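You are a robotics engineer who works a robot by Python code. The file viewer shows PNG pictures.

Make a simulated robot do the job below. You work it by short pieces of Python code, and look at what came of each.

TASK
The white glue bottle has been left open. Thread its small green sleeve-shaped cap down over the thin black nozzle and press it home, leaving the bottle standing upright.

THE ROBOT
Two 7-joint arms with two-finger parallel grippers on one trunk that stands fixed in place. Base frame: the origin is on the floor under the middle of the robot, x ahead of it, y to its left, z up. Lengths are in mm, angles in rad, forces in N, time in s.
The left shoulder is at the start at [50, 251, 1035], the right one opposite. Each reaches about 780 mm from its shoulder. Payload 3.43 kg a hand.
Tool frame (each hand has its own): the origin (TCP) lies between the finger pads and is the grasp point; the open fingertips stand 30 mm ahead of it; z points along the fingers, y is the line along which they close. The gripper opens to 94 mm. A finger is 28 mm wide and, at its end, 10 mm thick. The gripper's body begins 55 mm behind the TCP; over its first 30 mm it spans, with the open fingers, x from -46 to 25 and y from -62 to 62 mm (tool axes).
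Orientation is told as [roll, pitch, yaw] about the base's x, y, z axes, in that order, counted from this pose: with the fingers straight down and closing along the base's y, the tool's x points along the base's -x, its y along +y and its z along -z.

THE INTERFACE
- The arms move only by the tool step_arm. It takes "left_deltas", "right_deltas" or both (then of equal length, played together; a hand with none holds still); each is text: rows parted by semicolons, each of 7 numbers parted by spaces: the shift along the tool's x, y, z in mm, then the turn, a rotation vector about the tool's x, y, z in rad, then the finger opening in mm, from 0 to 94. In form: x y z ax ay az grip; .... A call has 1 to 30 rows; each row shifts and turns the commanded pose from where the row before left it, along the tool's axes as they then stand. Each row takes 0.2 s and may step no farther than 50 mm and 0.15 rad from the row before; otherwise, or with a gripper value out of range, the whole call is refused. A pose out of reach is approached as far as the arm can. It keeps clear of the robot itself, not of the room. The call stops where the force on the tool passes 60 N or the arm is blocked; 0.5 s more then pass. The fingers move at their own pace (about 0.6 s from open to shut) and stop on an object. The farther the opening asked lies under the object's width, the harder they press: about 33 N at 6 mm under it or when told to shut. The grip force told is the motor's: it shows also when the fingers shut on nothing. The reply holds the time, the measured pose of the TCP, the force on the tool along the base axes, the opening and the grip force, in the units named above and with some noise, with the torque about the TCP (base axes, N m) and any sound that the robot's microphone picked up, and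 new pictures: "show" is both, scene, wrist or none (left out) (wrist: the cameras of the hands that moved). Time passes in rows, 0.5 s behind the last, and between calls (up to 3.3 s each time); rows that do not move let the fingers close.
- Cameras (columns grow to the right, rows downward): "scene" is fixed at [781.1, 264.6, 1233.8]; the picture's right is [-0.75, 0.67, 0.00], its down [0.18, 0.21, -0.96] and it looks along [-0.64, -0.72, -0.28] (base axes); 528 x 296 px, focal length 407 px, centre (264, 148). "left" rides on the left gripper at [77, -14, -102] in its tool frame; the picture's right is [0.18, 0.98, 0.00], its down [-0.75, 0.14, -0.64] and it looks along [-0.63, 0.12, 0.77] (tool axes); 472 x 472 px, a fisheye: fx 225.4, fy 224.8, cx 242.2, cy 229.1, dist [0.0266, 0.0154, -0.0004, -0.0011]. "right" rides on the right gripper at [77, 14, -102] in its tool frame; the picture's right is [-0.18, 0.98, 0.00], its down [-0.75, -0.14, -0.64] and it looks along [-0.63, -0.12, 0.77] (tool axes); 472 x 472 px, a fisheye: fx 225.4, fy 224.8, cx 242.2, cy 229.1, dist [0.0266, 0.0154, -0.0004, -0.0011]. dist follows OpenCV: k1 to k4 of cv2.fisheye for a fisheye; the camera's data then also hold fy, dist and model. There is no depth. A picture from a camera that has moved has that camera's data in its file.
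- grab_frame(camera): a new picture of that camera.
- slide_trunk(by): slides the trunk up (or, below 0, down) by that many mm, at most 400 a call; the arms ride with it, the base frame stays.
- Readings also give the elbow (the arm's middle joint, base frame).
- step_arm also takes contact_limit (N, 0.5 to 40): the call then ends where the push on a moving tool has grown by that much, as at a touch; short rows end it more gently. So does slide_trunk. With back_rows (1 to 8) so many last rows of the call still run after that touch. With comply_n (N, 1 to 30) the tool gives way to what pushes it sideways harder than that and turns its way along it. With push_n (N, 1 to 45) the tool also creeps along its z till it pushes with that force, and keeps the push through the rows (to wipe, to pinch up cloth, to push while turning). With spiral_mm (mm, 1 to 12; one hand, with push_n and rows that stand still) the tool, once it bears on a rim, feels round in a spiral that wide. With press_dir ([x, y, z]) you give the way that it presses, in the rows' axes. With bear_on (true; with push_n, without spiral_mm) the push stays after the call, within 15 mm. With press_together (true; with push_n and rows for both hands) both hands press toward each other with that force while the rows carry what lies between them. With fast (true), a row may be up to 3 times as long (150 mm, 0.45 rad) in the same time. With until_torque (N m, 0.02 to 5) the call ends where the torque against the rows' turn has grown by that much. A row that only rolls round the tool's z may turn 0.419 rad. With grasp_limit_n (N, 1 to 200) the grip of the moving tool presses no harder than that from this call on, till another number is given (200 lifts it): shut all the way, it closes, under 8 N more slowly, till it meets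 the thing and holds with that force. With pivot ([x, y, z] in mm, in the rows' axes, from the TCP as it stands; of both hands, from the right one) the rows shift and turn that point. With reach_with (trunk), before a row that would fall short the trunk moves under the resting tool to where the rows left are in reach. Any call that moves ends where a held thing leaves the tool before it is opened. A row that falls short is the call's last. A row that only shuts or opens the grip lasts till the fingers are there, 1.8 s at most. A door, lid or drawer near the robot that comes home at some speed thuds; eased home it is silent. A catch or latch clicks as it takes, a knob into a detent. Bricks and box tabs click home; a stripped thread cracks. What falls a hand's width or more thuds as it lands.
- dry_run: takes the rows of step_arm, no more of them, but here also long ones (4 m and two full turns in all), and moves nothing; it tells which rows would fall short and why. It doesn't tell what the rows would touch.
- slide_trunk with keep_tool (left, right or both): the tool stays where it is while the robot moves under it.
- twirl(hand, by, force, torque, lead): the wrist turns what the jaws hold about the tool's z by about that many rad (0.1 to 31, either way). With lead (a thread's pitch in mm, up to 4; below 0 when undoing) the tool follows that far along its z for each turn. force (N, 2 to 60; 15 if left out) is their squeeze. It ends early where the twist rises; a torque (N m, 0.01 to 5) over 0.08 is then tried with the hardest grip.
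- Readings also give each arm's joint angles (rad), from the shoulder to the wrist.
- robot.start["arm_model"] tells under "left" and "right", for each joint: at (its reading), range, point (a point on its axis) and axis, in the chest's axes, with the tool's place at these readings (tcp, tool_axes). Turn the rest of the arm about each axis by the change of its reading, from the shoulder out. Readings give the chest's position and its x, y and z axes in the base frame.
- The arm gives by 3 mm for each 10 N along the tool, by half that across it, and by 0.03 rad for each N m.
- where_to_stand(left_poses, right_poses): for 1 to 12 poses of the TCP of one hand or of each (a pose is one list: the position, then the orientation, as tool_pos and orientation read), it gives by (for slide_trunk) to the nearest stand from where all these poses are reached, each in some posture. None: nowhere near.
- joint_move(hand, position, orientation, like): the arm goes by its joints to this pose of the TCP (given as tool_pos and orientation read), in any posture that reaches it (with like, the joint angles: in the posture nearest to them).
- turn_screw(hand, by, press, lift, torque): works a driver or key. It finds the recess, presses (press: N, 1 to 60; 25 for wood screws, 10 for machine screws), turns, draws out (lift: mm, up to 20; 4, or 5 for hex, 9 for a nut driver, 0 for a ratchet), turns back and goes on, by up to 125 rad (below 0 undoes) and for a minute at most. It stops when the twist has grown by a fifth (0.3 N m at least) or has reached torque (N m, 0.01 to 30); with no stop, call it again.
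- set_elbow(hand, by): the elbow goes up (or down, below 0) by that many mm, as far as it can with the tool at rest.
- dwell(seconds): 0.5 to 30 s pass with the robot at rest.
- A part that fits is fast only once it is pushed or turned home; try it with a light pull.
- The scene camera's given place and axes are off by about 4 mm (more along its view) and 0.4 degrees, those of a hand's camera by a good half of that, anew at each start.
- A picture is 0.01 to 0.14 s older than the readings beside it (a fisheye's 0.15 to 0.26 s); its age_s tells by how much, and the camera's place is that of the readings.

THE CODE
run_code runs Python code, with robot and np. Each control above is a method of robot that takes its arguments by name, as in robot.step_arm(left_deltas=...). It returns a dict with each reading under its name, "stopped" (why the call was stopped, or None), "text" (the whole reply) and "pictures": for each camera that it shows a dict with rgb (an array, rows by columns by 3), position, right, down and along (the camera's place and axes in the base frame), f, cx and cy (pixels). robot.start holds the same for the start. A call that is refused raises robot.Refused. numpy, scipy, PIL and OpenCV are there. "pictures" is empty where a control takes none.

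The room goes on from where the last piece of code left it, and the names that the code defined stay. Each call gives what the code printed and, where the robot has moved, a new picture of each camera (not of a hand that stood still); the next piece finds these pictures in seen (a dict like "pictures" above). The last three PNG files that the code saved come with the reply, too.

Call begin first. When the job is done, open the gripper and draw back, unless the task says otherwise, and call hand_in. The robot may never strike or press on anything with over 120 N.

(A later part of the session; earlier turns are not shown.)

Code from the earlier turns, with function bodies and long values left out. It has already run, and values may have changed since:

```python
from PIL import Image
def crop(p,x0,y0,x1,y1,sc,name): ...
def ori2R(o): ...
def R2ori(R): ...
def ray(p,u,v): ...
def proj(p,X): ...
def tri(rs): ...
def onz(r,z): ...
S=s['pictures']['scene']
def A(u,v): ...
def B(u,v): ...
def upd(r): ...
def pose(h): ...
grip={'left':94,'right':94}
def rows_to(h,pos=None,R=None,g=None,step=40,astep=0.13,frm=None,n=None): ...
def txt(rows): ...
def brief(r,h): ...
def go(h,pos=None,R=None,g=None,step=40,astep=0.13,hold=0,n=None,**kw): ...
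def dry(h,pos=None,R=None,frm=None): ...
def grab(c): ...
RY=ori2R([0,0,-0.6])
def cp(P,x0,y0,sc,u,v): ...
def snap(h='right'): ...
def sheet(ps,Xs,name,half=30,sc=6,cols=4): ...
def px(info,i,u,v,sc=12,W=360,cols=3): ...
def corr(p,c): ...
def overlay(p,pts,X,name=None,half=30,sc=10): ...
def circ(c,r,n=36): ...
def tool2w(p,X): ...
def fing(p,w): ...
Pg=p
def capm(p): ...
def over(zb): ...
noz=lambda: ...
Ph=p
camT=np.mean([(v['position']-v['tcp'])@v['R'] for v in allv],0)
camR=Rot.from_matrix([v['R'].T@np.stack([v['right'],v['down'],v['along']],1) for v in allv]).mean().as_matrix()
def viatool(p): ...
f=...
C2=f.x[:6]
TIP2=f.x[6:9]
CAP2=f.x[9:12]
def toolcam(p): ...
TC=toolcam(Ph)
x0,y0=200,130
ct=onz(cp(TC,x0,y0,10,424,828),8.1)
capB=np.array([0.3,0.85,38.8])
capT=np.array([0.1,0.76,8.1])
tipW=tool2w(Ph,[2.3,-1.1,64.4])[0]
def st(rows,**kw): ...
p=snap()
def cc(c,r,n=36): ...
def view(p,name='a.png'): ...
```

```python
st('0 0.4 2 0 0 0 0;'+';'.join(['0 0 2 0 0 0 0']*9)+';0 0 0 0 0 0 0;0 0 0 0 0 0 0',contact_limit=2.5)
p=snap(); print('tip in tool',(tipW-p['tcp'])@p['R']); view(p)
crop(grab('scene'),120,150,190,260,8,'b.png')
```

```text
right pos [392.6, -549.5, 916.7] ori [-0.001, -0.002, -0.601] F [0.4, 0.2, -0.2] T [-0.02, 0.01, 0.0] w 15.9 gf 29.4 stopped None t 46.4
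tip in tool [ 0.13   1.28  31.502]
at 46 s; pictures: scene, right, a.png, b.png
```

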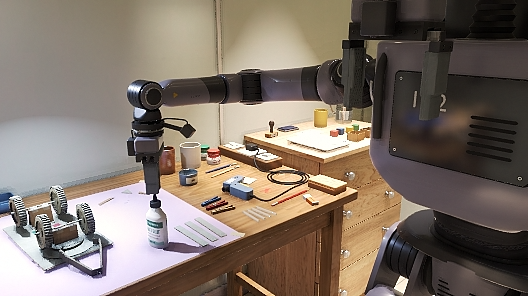

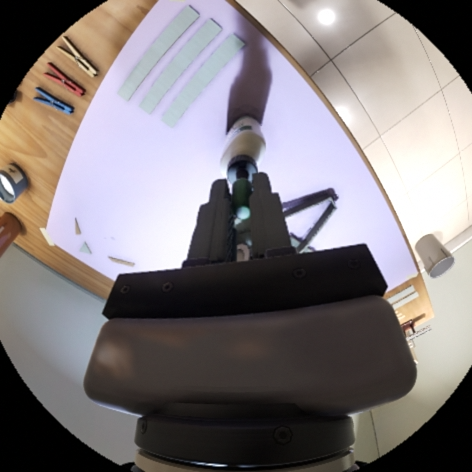

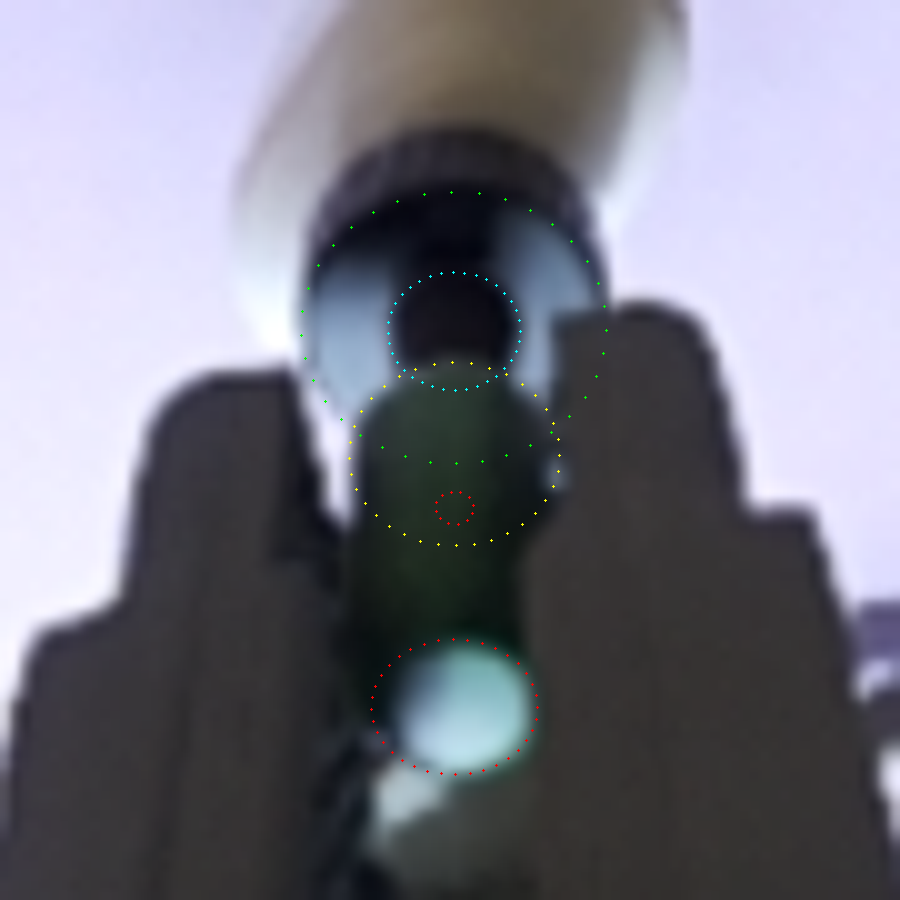

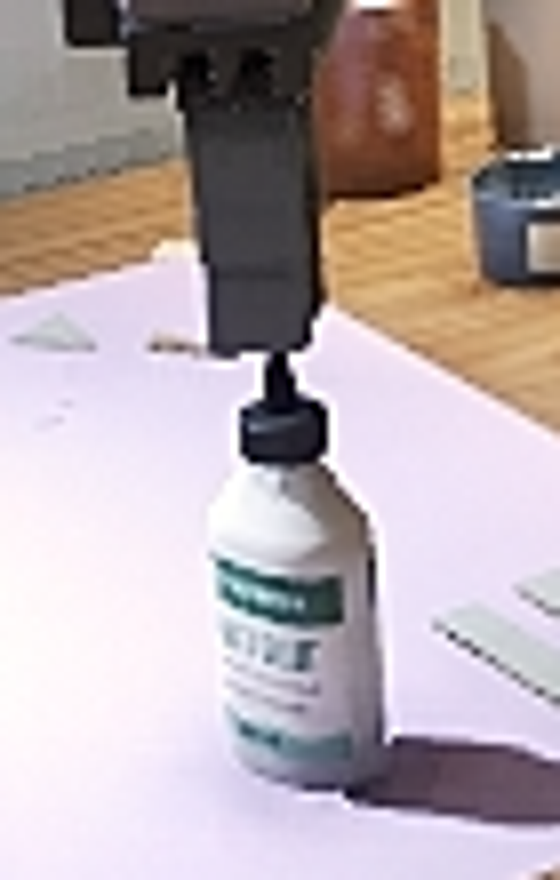

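```python
r=st(';'.join(['0 0 1.2 0 0 0 0']*20),contact_limit=3); print(r['text'])
r=upd(robot.dwell(seconds=0.5)); brief(r,'right')
p=snap(); print('tip in tool',(tipW-p['tcp'])@p['R']); view(p)
crop(grab('scene'),120,150,190,260,8,'b.png')
```

```text
right pos [393.3, -548.4, 897.0] ori [-0.001, -0.002, -0.601] F [0.4, 0.2, 0.5] T [0.01, 0.02, 0.0] w 15.9 gf 28.8 stopped stopped in row 20 (right hand): the force on the tool changed by as much as was asked; the commanded pose now lies on the row's line, as far along as the tool got t 50.9
time_s: 50.9
left_tool_pos: [342.2, -1.7, 1172.8]
left_orientation: [-0.002, -0.001, -0.001]
left_wrist_force: [-0.3, 0.8, -0.5]
left_ft_torque: [0.0, 0.01, 0.03]
left_width: 93.9
left_gripper_force: 0.0
left_joint angles: [2.011, 0.129, -1.304, 1.546, -1.121, 1.876, -1.593]
left_elbow: [319.3, 273.0, 1268.6]
right_tool_pos: [393.3, -548.4, 897.0]
right_orientation: [-0.001, -0.002, -0.601]
right_wrist_force: [0.4, 0.2, 0.5]
right_ft_torque: [0.01, 0.02, 0.0]
right_width: 15.9
right_gripper_force: 28.8
right_joint angles: [0.712, 1.395, -0.733, 1.499, -1.705, 1.548, -2.492]
right_elbow: [101.1, -543.8, 1095.8]
right joints allow a turn about the tool's z of: [5.411, -0.524]
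trunk travel left (down, up): [-351.0, 80.0]
chest position: [-0.8, -0.3, 1135.3]
chest axes: [[1.0, 0.0, 0.0], [0.0, 1.0, -0.0001], [0.0, 0.0001, 1.0]]
stopped in row 20 (right hand): the force on the tool changed by as much as was asked; the commanded pose now lies on the row's line, as far along as the tool got
right pos [393.3, -548.4, 897.0] ori [-0.001, -0.002, -0.601] F [-0.8, -1.0, 0.4] T [0.0, 0.0, -0.04] w 15.5 gf 29.5 stopped None t 51.4
tip in tool [ 0.046 -0.043 11.803]
at 51 s; pictures: scene, right, a.png, b.png
```

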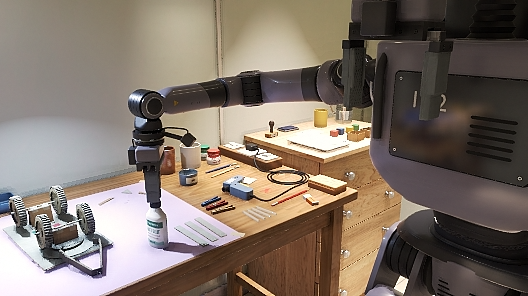

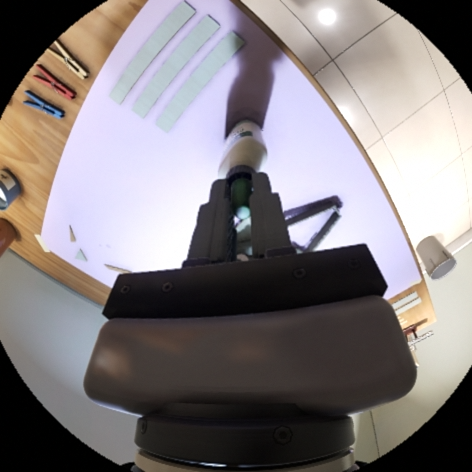

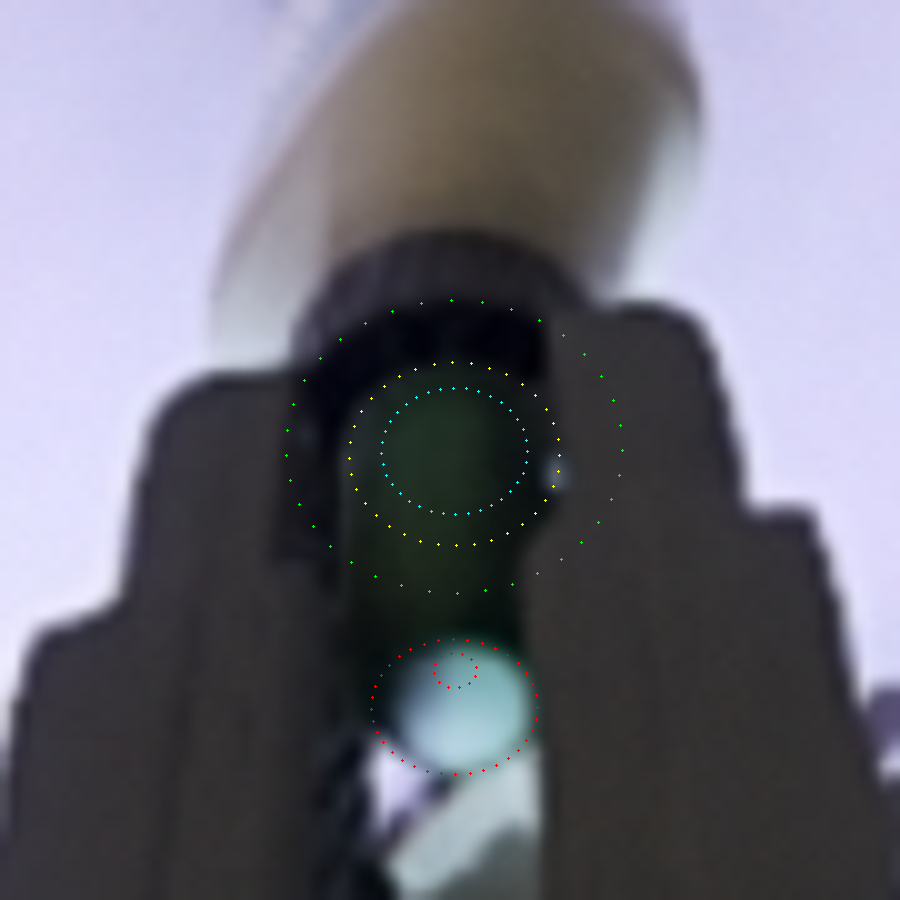

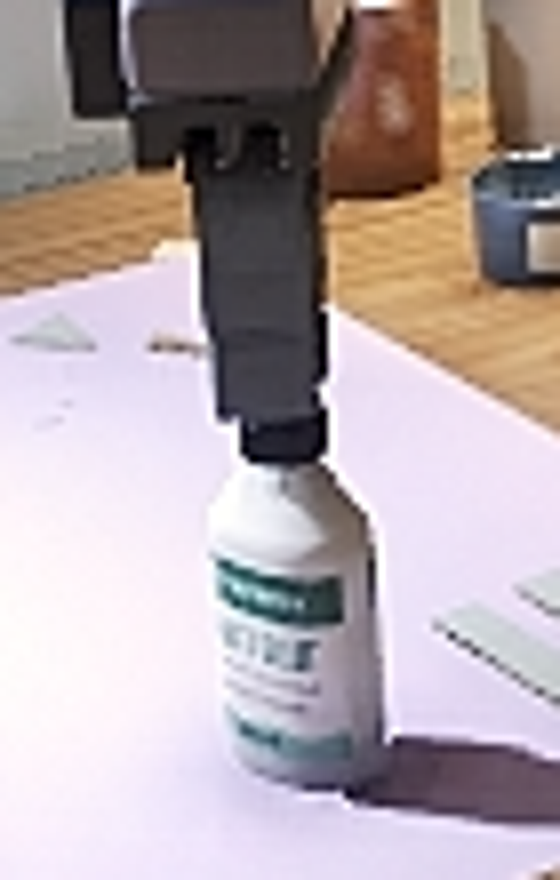

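```python
def sound(r):
    return [l for l in r['text'].split('\n') if any(w in l.lower() for w in ('sound','click','heard','snap','thud','crack'))]
for i in range(10):
    r=st('0 0 0.5 0 0 0 0;0 0 0.5 0 0 0 0;0 0 0 0 0 0 0;0 0 0 0 0 0 0;0 0 0 0 0 0 0'); print(sound(r))
    if r['right_wrist_force'][2]>16 or r['stopped']: break
print(r['text'])
p=snap(); view(p)
crop(grab('scene'),120,150,190,260,8,'b.png')
```

```text
right pos [392.9, -548.2, 896.9] ori [-0.002, -0.006, -0.602] F [-0.1, -0.6, 4.5] T [0.01, -0.01, 0.03] w 15.5 gf 29.8 stopped None t 52.4
[]
right pos [393.0, -548.1, 896.8] ori [-0.002, -0.006, -0.602] F [-0.4, -0.4, 6.1] T [-0.01, -0.01, 0.0] w 15.5 gf 29.3 stopped None t 53.5
[]
right pos [393.0, -548.1, 896.8] ori [-0.002, -0.006, -0.602] F [-0.4, -0.8, 5.5] T [0.02, 0.02, -0.03] w 15.5 gf 29.3 stopped None t 54.6
[]
right pos [393.6, -548.4, 896.8] ori [0.0, -0.004, -0.602] F [-1.8, 0.7, 7.4] T [0.01, 0.03, 0.0] w 15.5 gf 29.1 stopped None t 55.7
[]
right pos [393.5, -548.3, 896.8] ori [0.0, -0.004, -0.602] F [-0.6, 0.0, 9.0] T [0.04, 0.07, 0.0] w 15.5 gf 28.9 stopped None t 56.8
['heard: snap']
right pos [393.5, -548.3, 896.7] ori [0.0, -0.006, -0.602] F [-1.7, -0.9, 13.5] T [0.01, 0.09, -0.03] w 15.5 gf 29.2 stopped None t 57.9
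[]
right pos [393.3, -548.5, 896.7] ori [0.001, -0.006, -0.604] F [-1.1, 1.1, 12.2] T [0.06, 0.04, 0.04] w 15.5 gf 29.2 stopped None t 59.0
[]
right pos [393.2, -548.5, 896.7] ori [0.001, -0.006, -0.604] F [-0.1, 1.1, 14.4] T [0.06, 0.08, 0.01] w 15.5 gf 29.1 stopped None t 60.1
[]
right pos [393.3, -548.6, 896.7] ori [0.001, -0.007, -0.604] F [-0.3, 1.5, 15.3] T [0.04, 0.11, 0.01] w 15.5 gf 28.7 stopped None t 61.2
[]
right pos [393.6, -548.4, 896.7] ori [-0.001, -0.007, -0.604] F [-1.5, -0.3, 17.8] T [0.0, 0.11, 0.02] w 15.5 gf 29.1 stopped None t 62.3
[]
time_s: 62.3
left_tool_pos: [340.5, -0.2, 1172.9]
left_orientation: [-0.003, -0.001, -0.001]
left_wrist_force: [-0.3, -0.2, -0.5]
left_mean force: [-0.38, 0.1, -0.43]
left_ft_torque: [0.0, -0.03, 0.02]
left_width: 93.9
left_gripper_force: 0.1
left_joint angles: [2.011, 0.129, -1.304, 1.546, -1.121, 1.876, -1.593]
left_elbow: [319.3, 273.0, 1268.6]
right_tool_pos: [393.6, -548.4, 896.7]
right_orientation: [-0.001, -0.007, -0.604]
right_wrist_force: [-1.5, -0.3, 17.8]
right_mean force: [-1.15, 0.28, 17.94]
right_ft_torque: [0.0, 0.11, 0.02]
right_width: 15.5
right_gripper_force: 29.1
right_joint angles: [0.709, 1.393, -0.733, 1.494, -1.707, 1.538, -2.494]
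right_elbow: [105.2, -540.5, 1093.8]
right joints allow a turn about the tool's z of: [5.411, -0.524]
trunk travel left (down, up): [-351.0, 80.0]
chest position: [-1.7, 1.1, 1135.3]
chest axes: [[1.0, 0.0, 0.0013], [0.0, 1.0, -0.0016], [-0.0013, 0.0016, 1.0]]
at 62 s; pictures: scene, a.png, b.png
```

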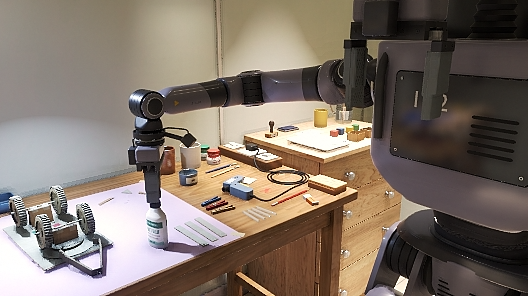

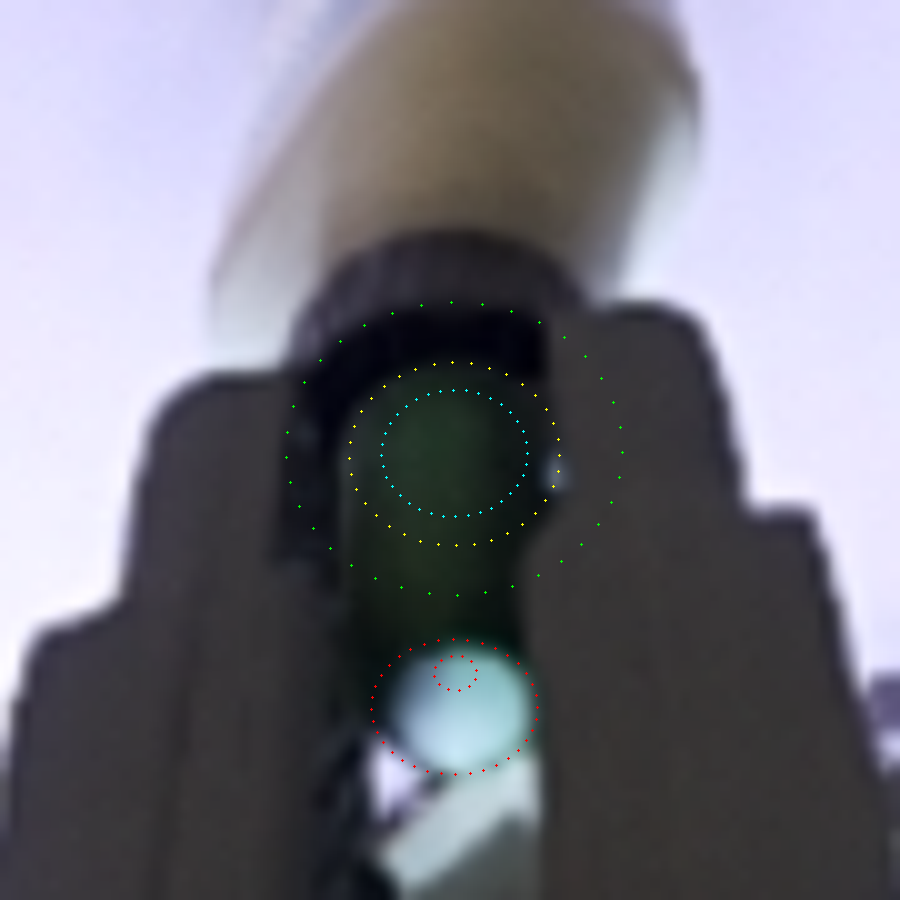

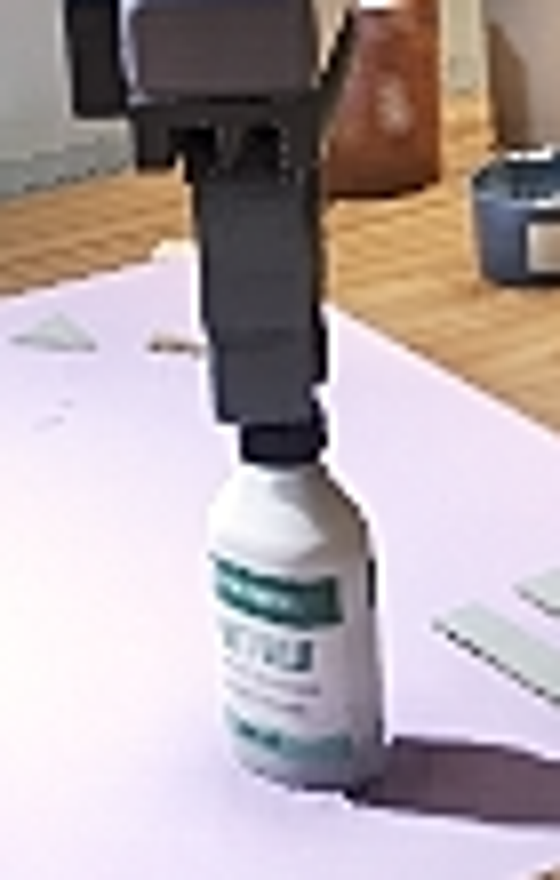

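```python
for i in range(14):
    r=st('0 0 -0.5 0 0 0 0;0 0 -0.5 0 0 0 0;0 0 0 0 0 0 0;0 0 0 0 0 0 0;0 0 0 0 0 0 0'); print(r['right_mean force'],sound(r))
    if r['right_tool_pos'][2]>898.6 or r['stopped'] or r['right_mean force'][2]<-3: break
r=upd(robot.dwell(seconds=2)); print(r['right_tool_pos'],r['right_mean force'])
p=snap(); view(p)
crop(grab('scene'),120,150,190,260,8,'b.png')
```

```text
right pos [393.6, -548.6, 896.7] ori [0.001, -0.007, -0.604] F [0.1, -0.3, 15.8] T [0.04, 0.09, 0.01] w 15.5 gf 29.1 stopped None t 63.4
[-1.09, 1.13, 15.93] []
right pos [393.3, -548.7, 896.7] ori [0.001, -0.007, -0.604] F [-0.1, 0.0, 13.9] T [0.02, 0.03, -0.01] w 15.5 gf 29.4 stopped None t 64.5
[-0.01, 0.95, 13.95] []
right pos [393.0, -548.5, 896.7] ori [0.001, -0.01, -0.603] F [0.8, 0.2, 12.3] T [0.0, -0.06, 0.0] w 15.5 gf 29.1 stopped None t 65.6
[0.61, 0.32, 11.87] []
right pos [392.8, -548.4, 896.7] ori [0.001, -0.01, -0.603] F [0.8, -0.1, 10.2] T [0.0, -0.02, 0.01] w 15.5 gf 28.5 stopped None t 66.7
[0.7, -0.05, 10.61] []
right pos [393.3, -548.4, 896.7] ori [-0.002, -0.007, -0.604] F [0.3, 0.3, 8.7] T [-0.02, -0.03, 0.02] w 15.5 gf 29.0 stopped None t 67.8
[-0.13, -0.12, 8.83] []
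right pos [393.4, -548.4, 896.7] ori [-0.002, -0.007, -0.604] F [-0.2, -0.2, 9.8] T [-0.01, 0.0, -0.03] w 15.5 gf 29.4 stopped None t 68.9
[-0.02, -0.13, 9.06] []
right pos [393.6, -548.5, 896.8] ori [-0.001, -0.006, -0.603] F [0.0, 0.2, 5.4] T [0.01, -0.01, -0.03] w 15.5 gf 28.9 stopped None t 70.0
[-0.48, -0.33, 6.02] []
right pos [393.6, -548.5, 896.9] ori [-0.002, -0.006, -0.602] F [0.0, 0.1, 3.9] T [-0.02, -0.04, 0.03] w 15.5 gf 29.0 stopped None t 71.1
[-0.22, -0.39, 4.05] []
right pos [393.8, -547.7, 897.3] ori [-0.002, -0.004, -0.602] F [0.4, -0.5, 2.2] T [-0.01, 0.0, -0.04] w 15.5 gf 29.1 stopped None t 72.2
[-0.18, -0.39, 2.71] []
right pos [392.9, -548.0, 898.1] ori [-0.001, -0.006, -0.603] F [0.0, -1.1, 3.1] T [-0.09, -0.09, -0.02] w 15.5 gf 28.8 stopped None t 73.3
[0.72, -1.08, 2.64] []
right pos [392.9, -548.1, 898.1] ori [-0.002, -0.004, -0.603] F [-0.3, 0.1, 0.0] T [-0.04, 0.02, -0.01] w 15.5 gf 29.0 stopped None t 74.4
[0.22, -0.14, 0.49] []
right pos [392.0, -547.9, 896.9] ori [-0.002, -0.002, -0.603] F [0.1, 0.3, -1.6] T [-0.04, 0.02, 0.0] w 15.5 gf 28.9 stopped None t 75.5
[0.17, -0.24, -0.98] []
right pos [392.3, -548.9, 897.9] ori [-0.002, -0.002, -0.603] F [-0.1, -0.1, -1.7] T [0.02, -0.01, -0.01] w 15.5 gf 28.8 stopped None t 76.6
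[0.0, -0.1, -0.91] []
right pos [391.6, -547.4, 900.8] ori [-0.002, -0.002, -0.603] F [-0.5, -0.3, -0.5] T [0.0, 0.01, -0.01] w 15.5 gf 29.3 stopped None t 77.7
[-0.07, 0.26, -1.26] []
[391.5, -547.4, 900.8] [-0.03, -0.12, -1.27]
at 80 s; pictures: scene, right, a.png, b.png
```

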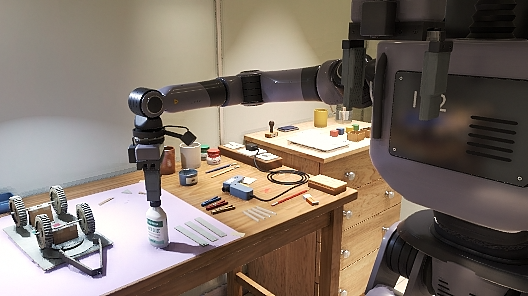

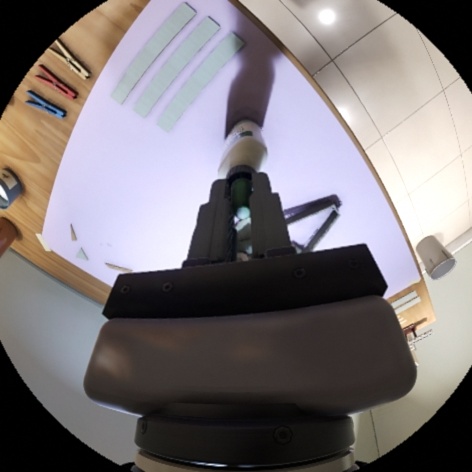

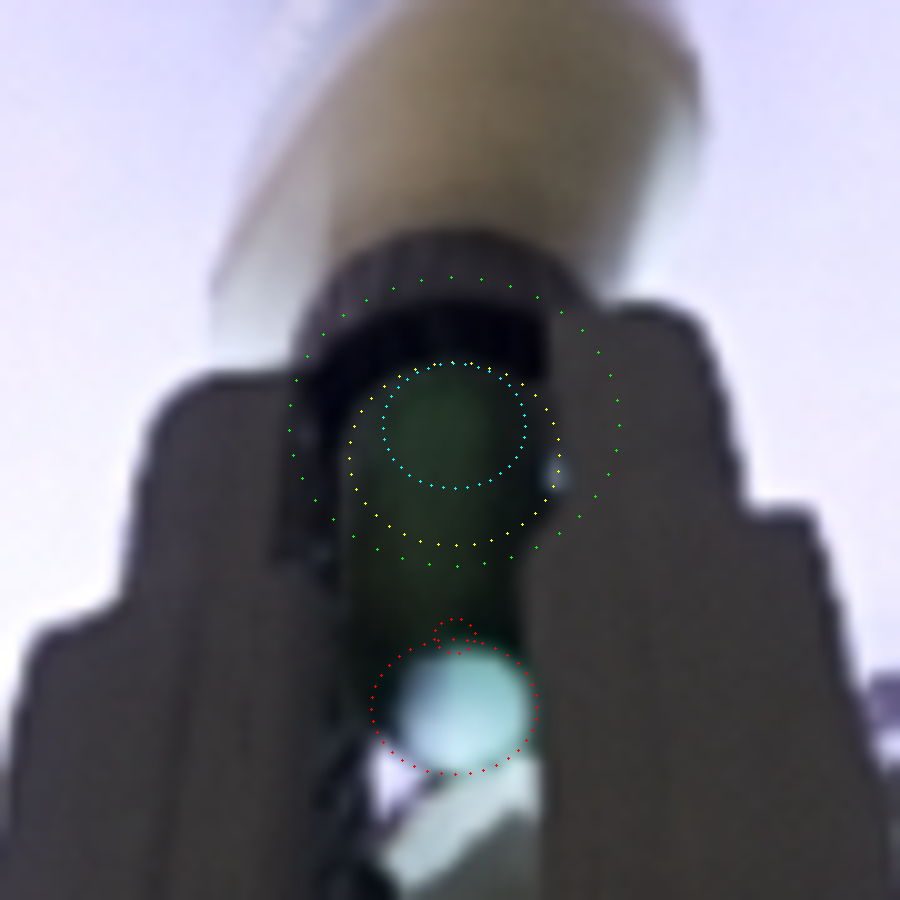

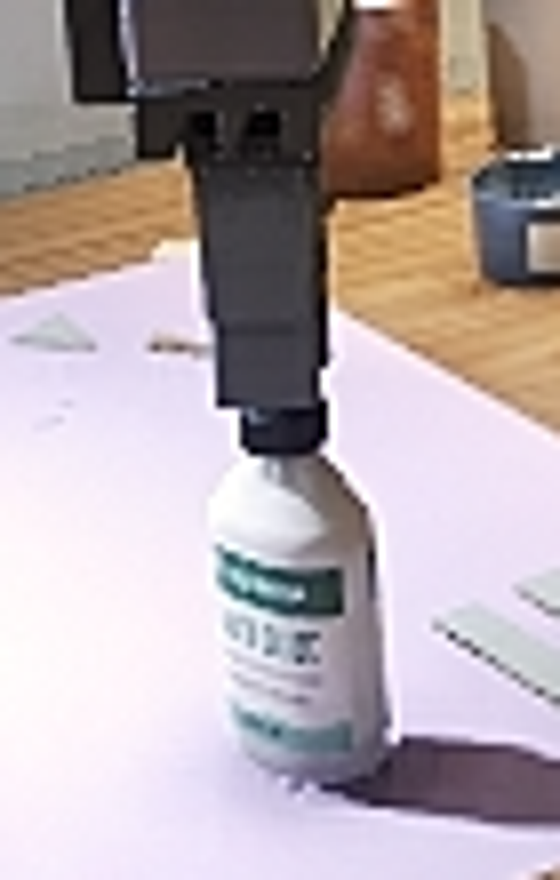

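```python
r=st(';'.join(['0 0 0.6 0 0 0 0']*20),contact_limit=4); print(sound(r))
r=upd(robot.dwell(seconds=1)); print(r['right_tool_pos'],r['right_mean force'])
if r['right_tool_pos'][2]<897.8 and r['right_mean force'][2]>-0.6:
    r=st('0 0 0 0 0 0 18;0 0 0 0 0 0 22;0 0 0 0 0 0 28;0 0 0 0 0 0 36;0 0 0 0 0 0 48;0 0 0 0 0 0 60;0 0 0 0 0 0 60'); print(sound(r))
    grip['right']=60
    if r['right_width']>50:
        r=st('0 0 -5 0 0 0 60;0 0 -10 0 0 0 60;0 0 -15 0 0 0 60;0 0 -15 0 0 0 60;0 0 0 0 0 0 60;0 0 0 0 0 0 60'); print(sound(r))
p=snap(); overlay(p,[],TIP2-[0,0,25],'a.png',half=45,sc=10)
crop(grab('scene'),120,150,190,260,8,'b.png')
```

```text
right pos [392.1, -550.9, 897.1] ori [-0.002, -0.004, -0.603] F [0.1, 0.2, 0.8] T [0.02, -0.03, 0.01] w 15.5 gf 29.0 stopped stopped in row 8 (right hand): the force on the tool changed by as much as was asked; the commanded pose now lies on the row's line, as far along as the tool got t 81.9
[]
[392.2, -550.9, 897.1] [-0.19, 0.12, 0.33]
right pos [392.0, -551.1, 897.1] ori [0.0, -0.002, -0.603] F [-0.1, -1.2, 0.0] T [0.03, 0.01, 0.03] w 60.0 gf 0.1 stopped None t 85.0
[]
right pos [390.3, -549.7, 943.6] ori [0.0, -0.002, -0.603] F [-0.2, -0.4, 0.8] T [0.02, 0.0, 0.02] w 60.0 gf 0.0 stopped None t 86.3
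[]
at 86 s; pictures: scene, right, a.png, b.png
```

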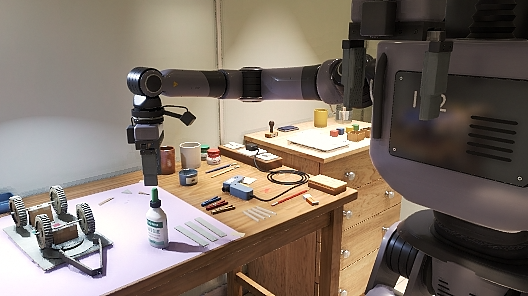

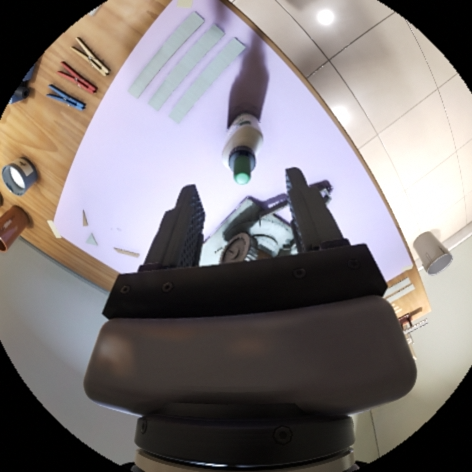

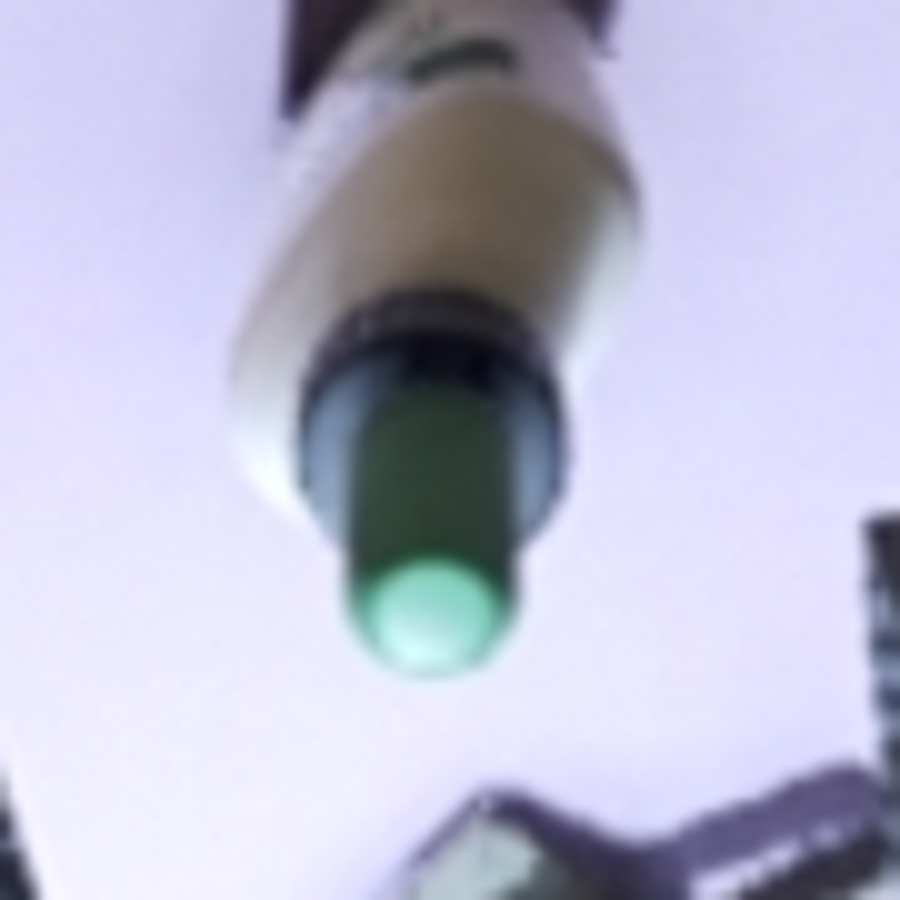

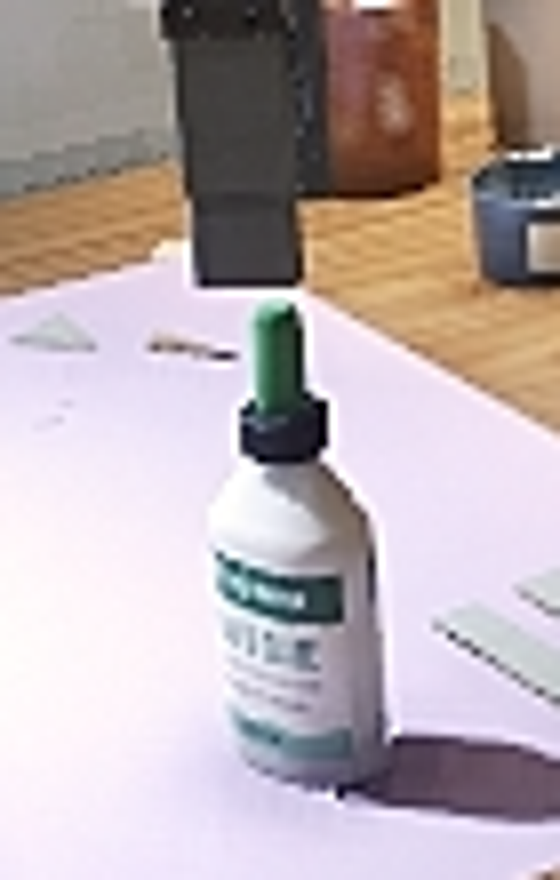

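```python
go('right',[390,-550,975],RY,step=20)
go('right',[331,-650,975],RY,step=25)
go('right',[331,-650,875],RY,step=25,hold=3)
p=snap(); overlay(p,[],TIP2-[0,0,22],'a.png',half=50,sc=9)
go('right',[331,-650,1010],RY,step=30)
go('right',[290,-470,1080],RY,g=94,step=30,hold=3)
r=upd(robot.dwell(seconds=2)); print(sound(r))
S3=grab('scene')
Image.fromarray(np.vstack([np.asarray(S['rgb'])[130:,:360],np.asarray(S3['rgb'])[130:,:360]]).astype(np.uint8)).resize((1080,996),Image.BICUBIC).save('b.png')
```

```text
right pos [390.8, -549.7, 974.7] ori [0.0, -0.004, -0.603] F [0.5, 1.3, 0.2] T [0.0, -0.01, -0.03] w 60.0 gf 0.1 stopped None t 87.1
right pos [329.6, -650.7, 974.6] ori [0.003, 0.007, -0.595] F [0.6, -0.1, 0.0] T [0.0, -0.01, 0.03] w 60.0 gf 0.1 stopped None t 88.6
right pos [334.2, -651.5, 874.8] ori [0.0, -0.002, -0.603] F [-0.5, -0.7, -0.3] T [0.03, -0.01, 0.0] w 60.0 gf 0.1 stopped None t 90.1
right pos [329.9, -647.7, 1009.3] ori [0.0, -0.002, -0.603] F [-0.1, 0.5, 0.8] T [0.01, 0.01, 0.0] w 60.0 gf 0.0 stopped None t 91.7
right pos [288.1, -469.2, 1079.1] ori [-0.004, 0.002, -0.595] F [0.0, 0.8, -0.7] T [-0.01, 0.0, 0.0] w 93.6 gf 0.1 stopped None t 93.9
[]
at 96 s; pictures: scene, right, a.png, b.png
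```

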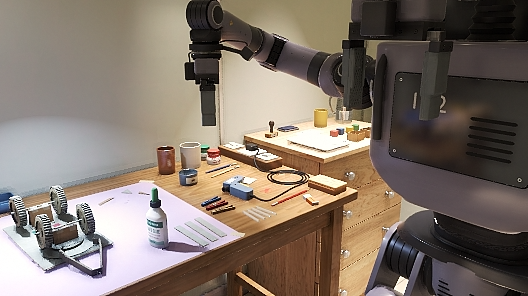

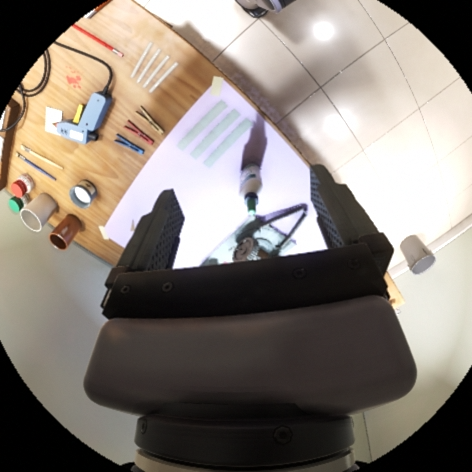

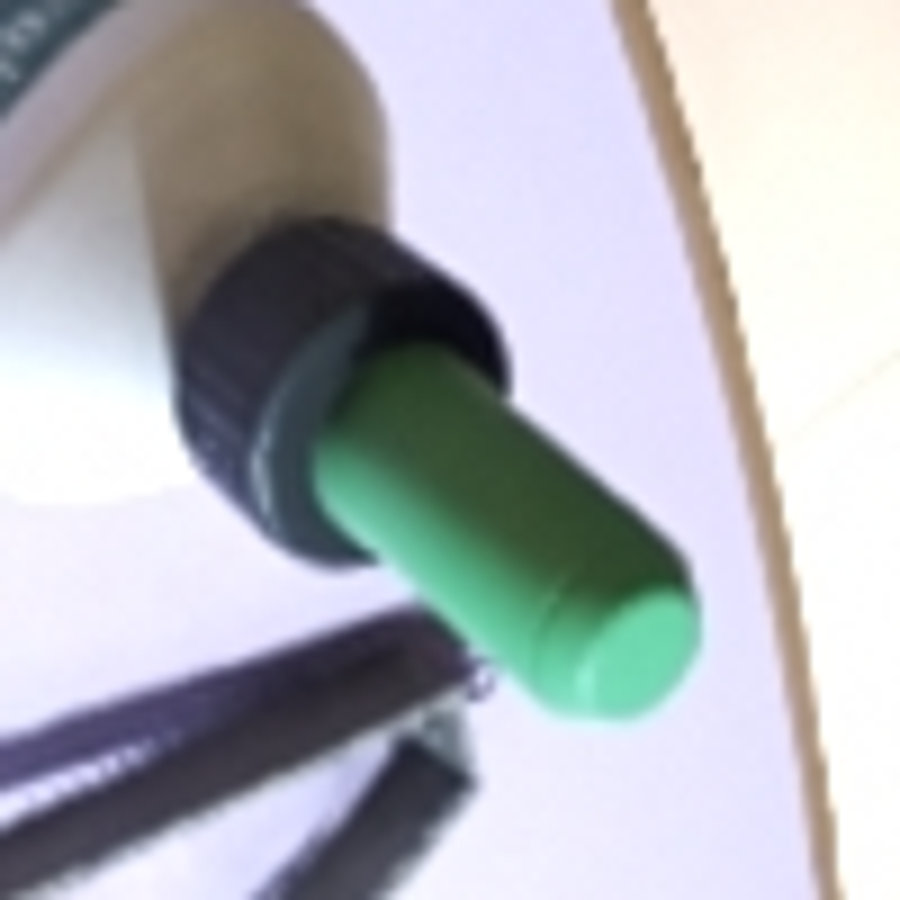

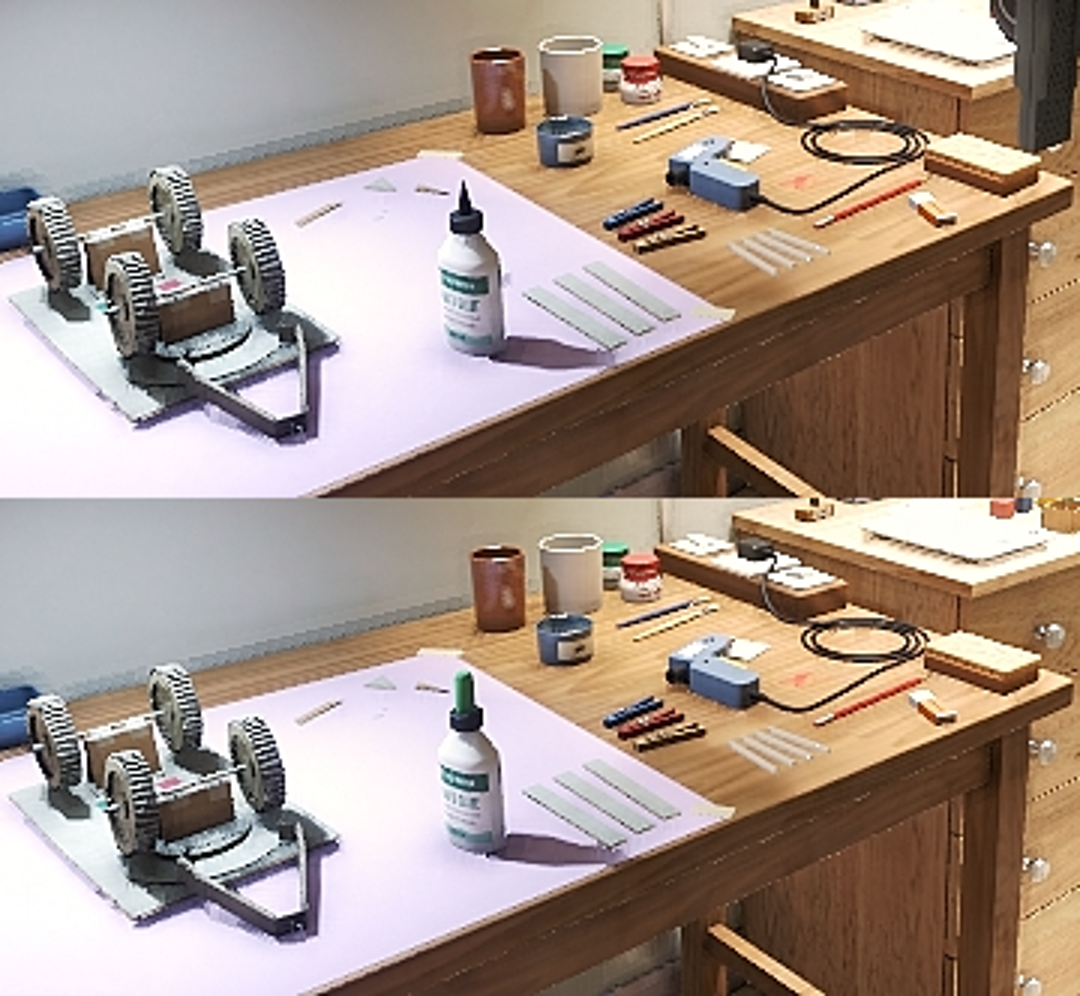

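Request:
hand_in()

```text
Handed in.
```

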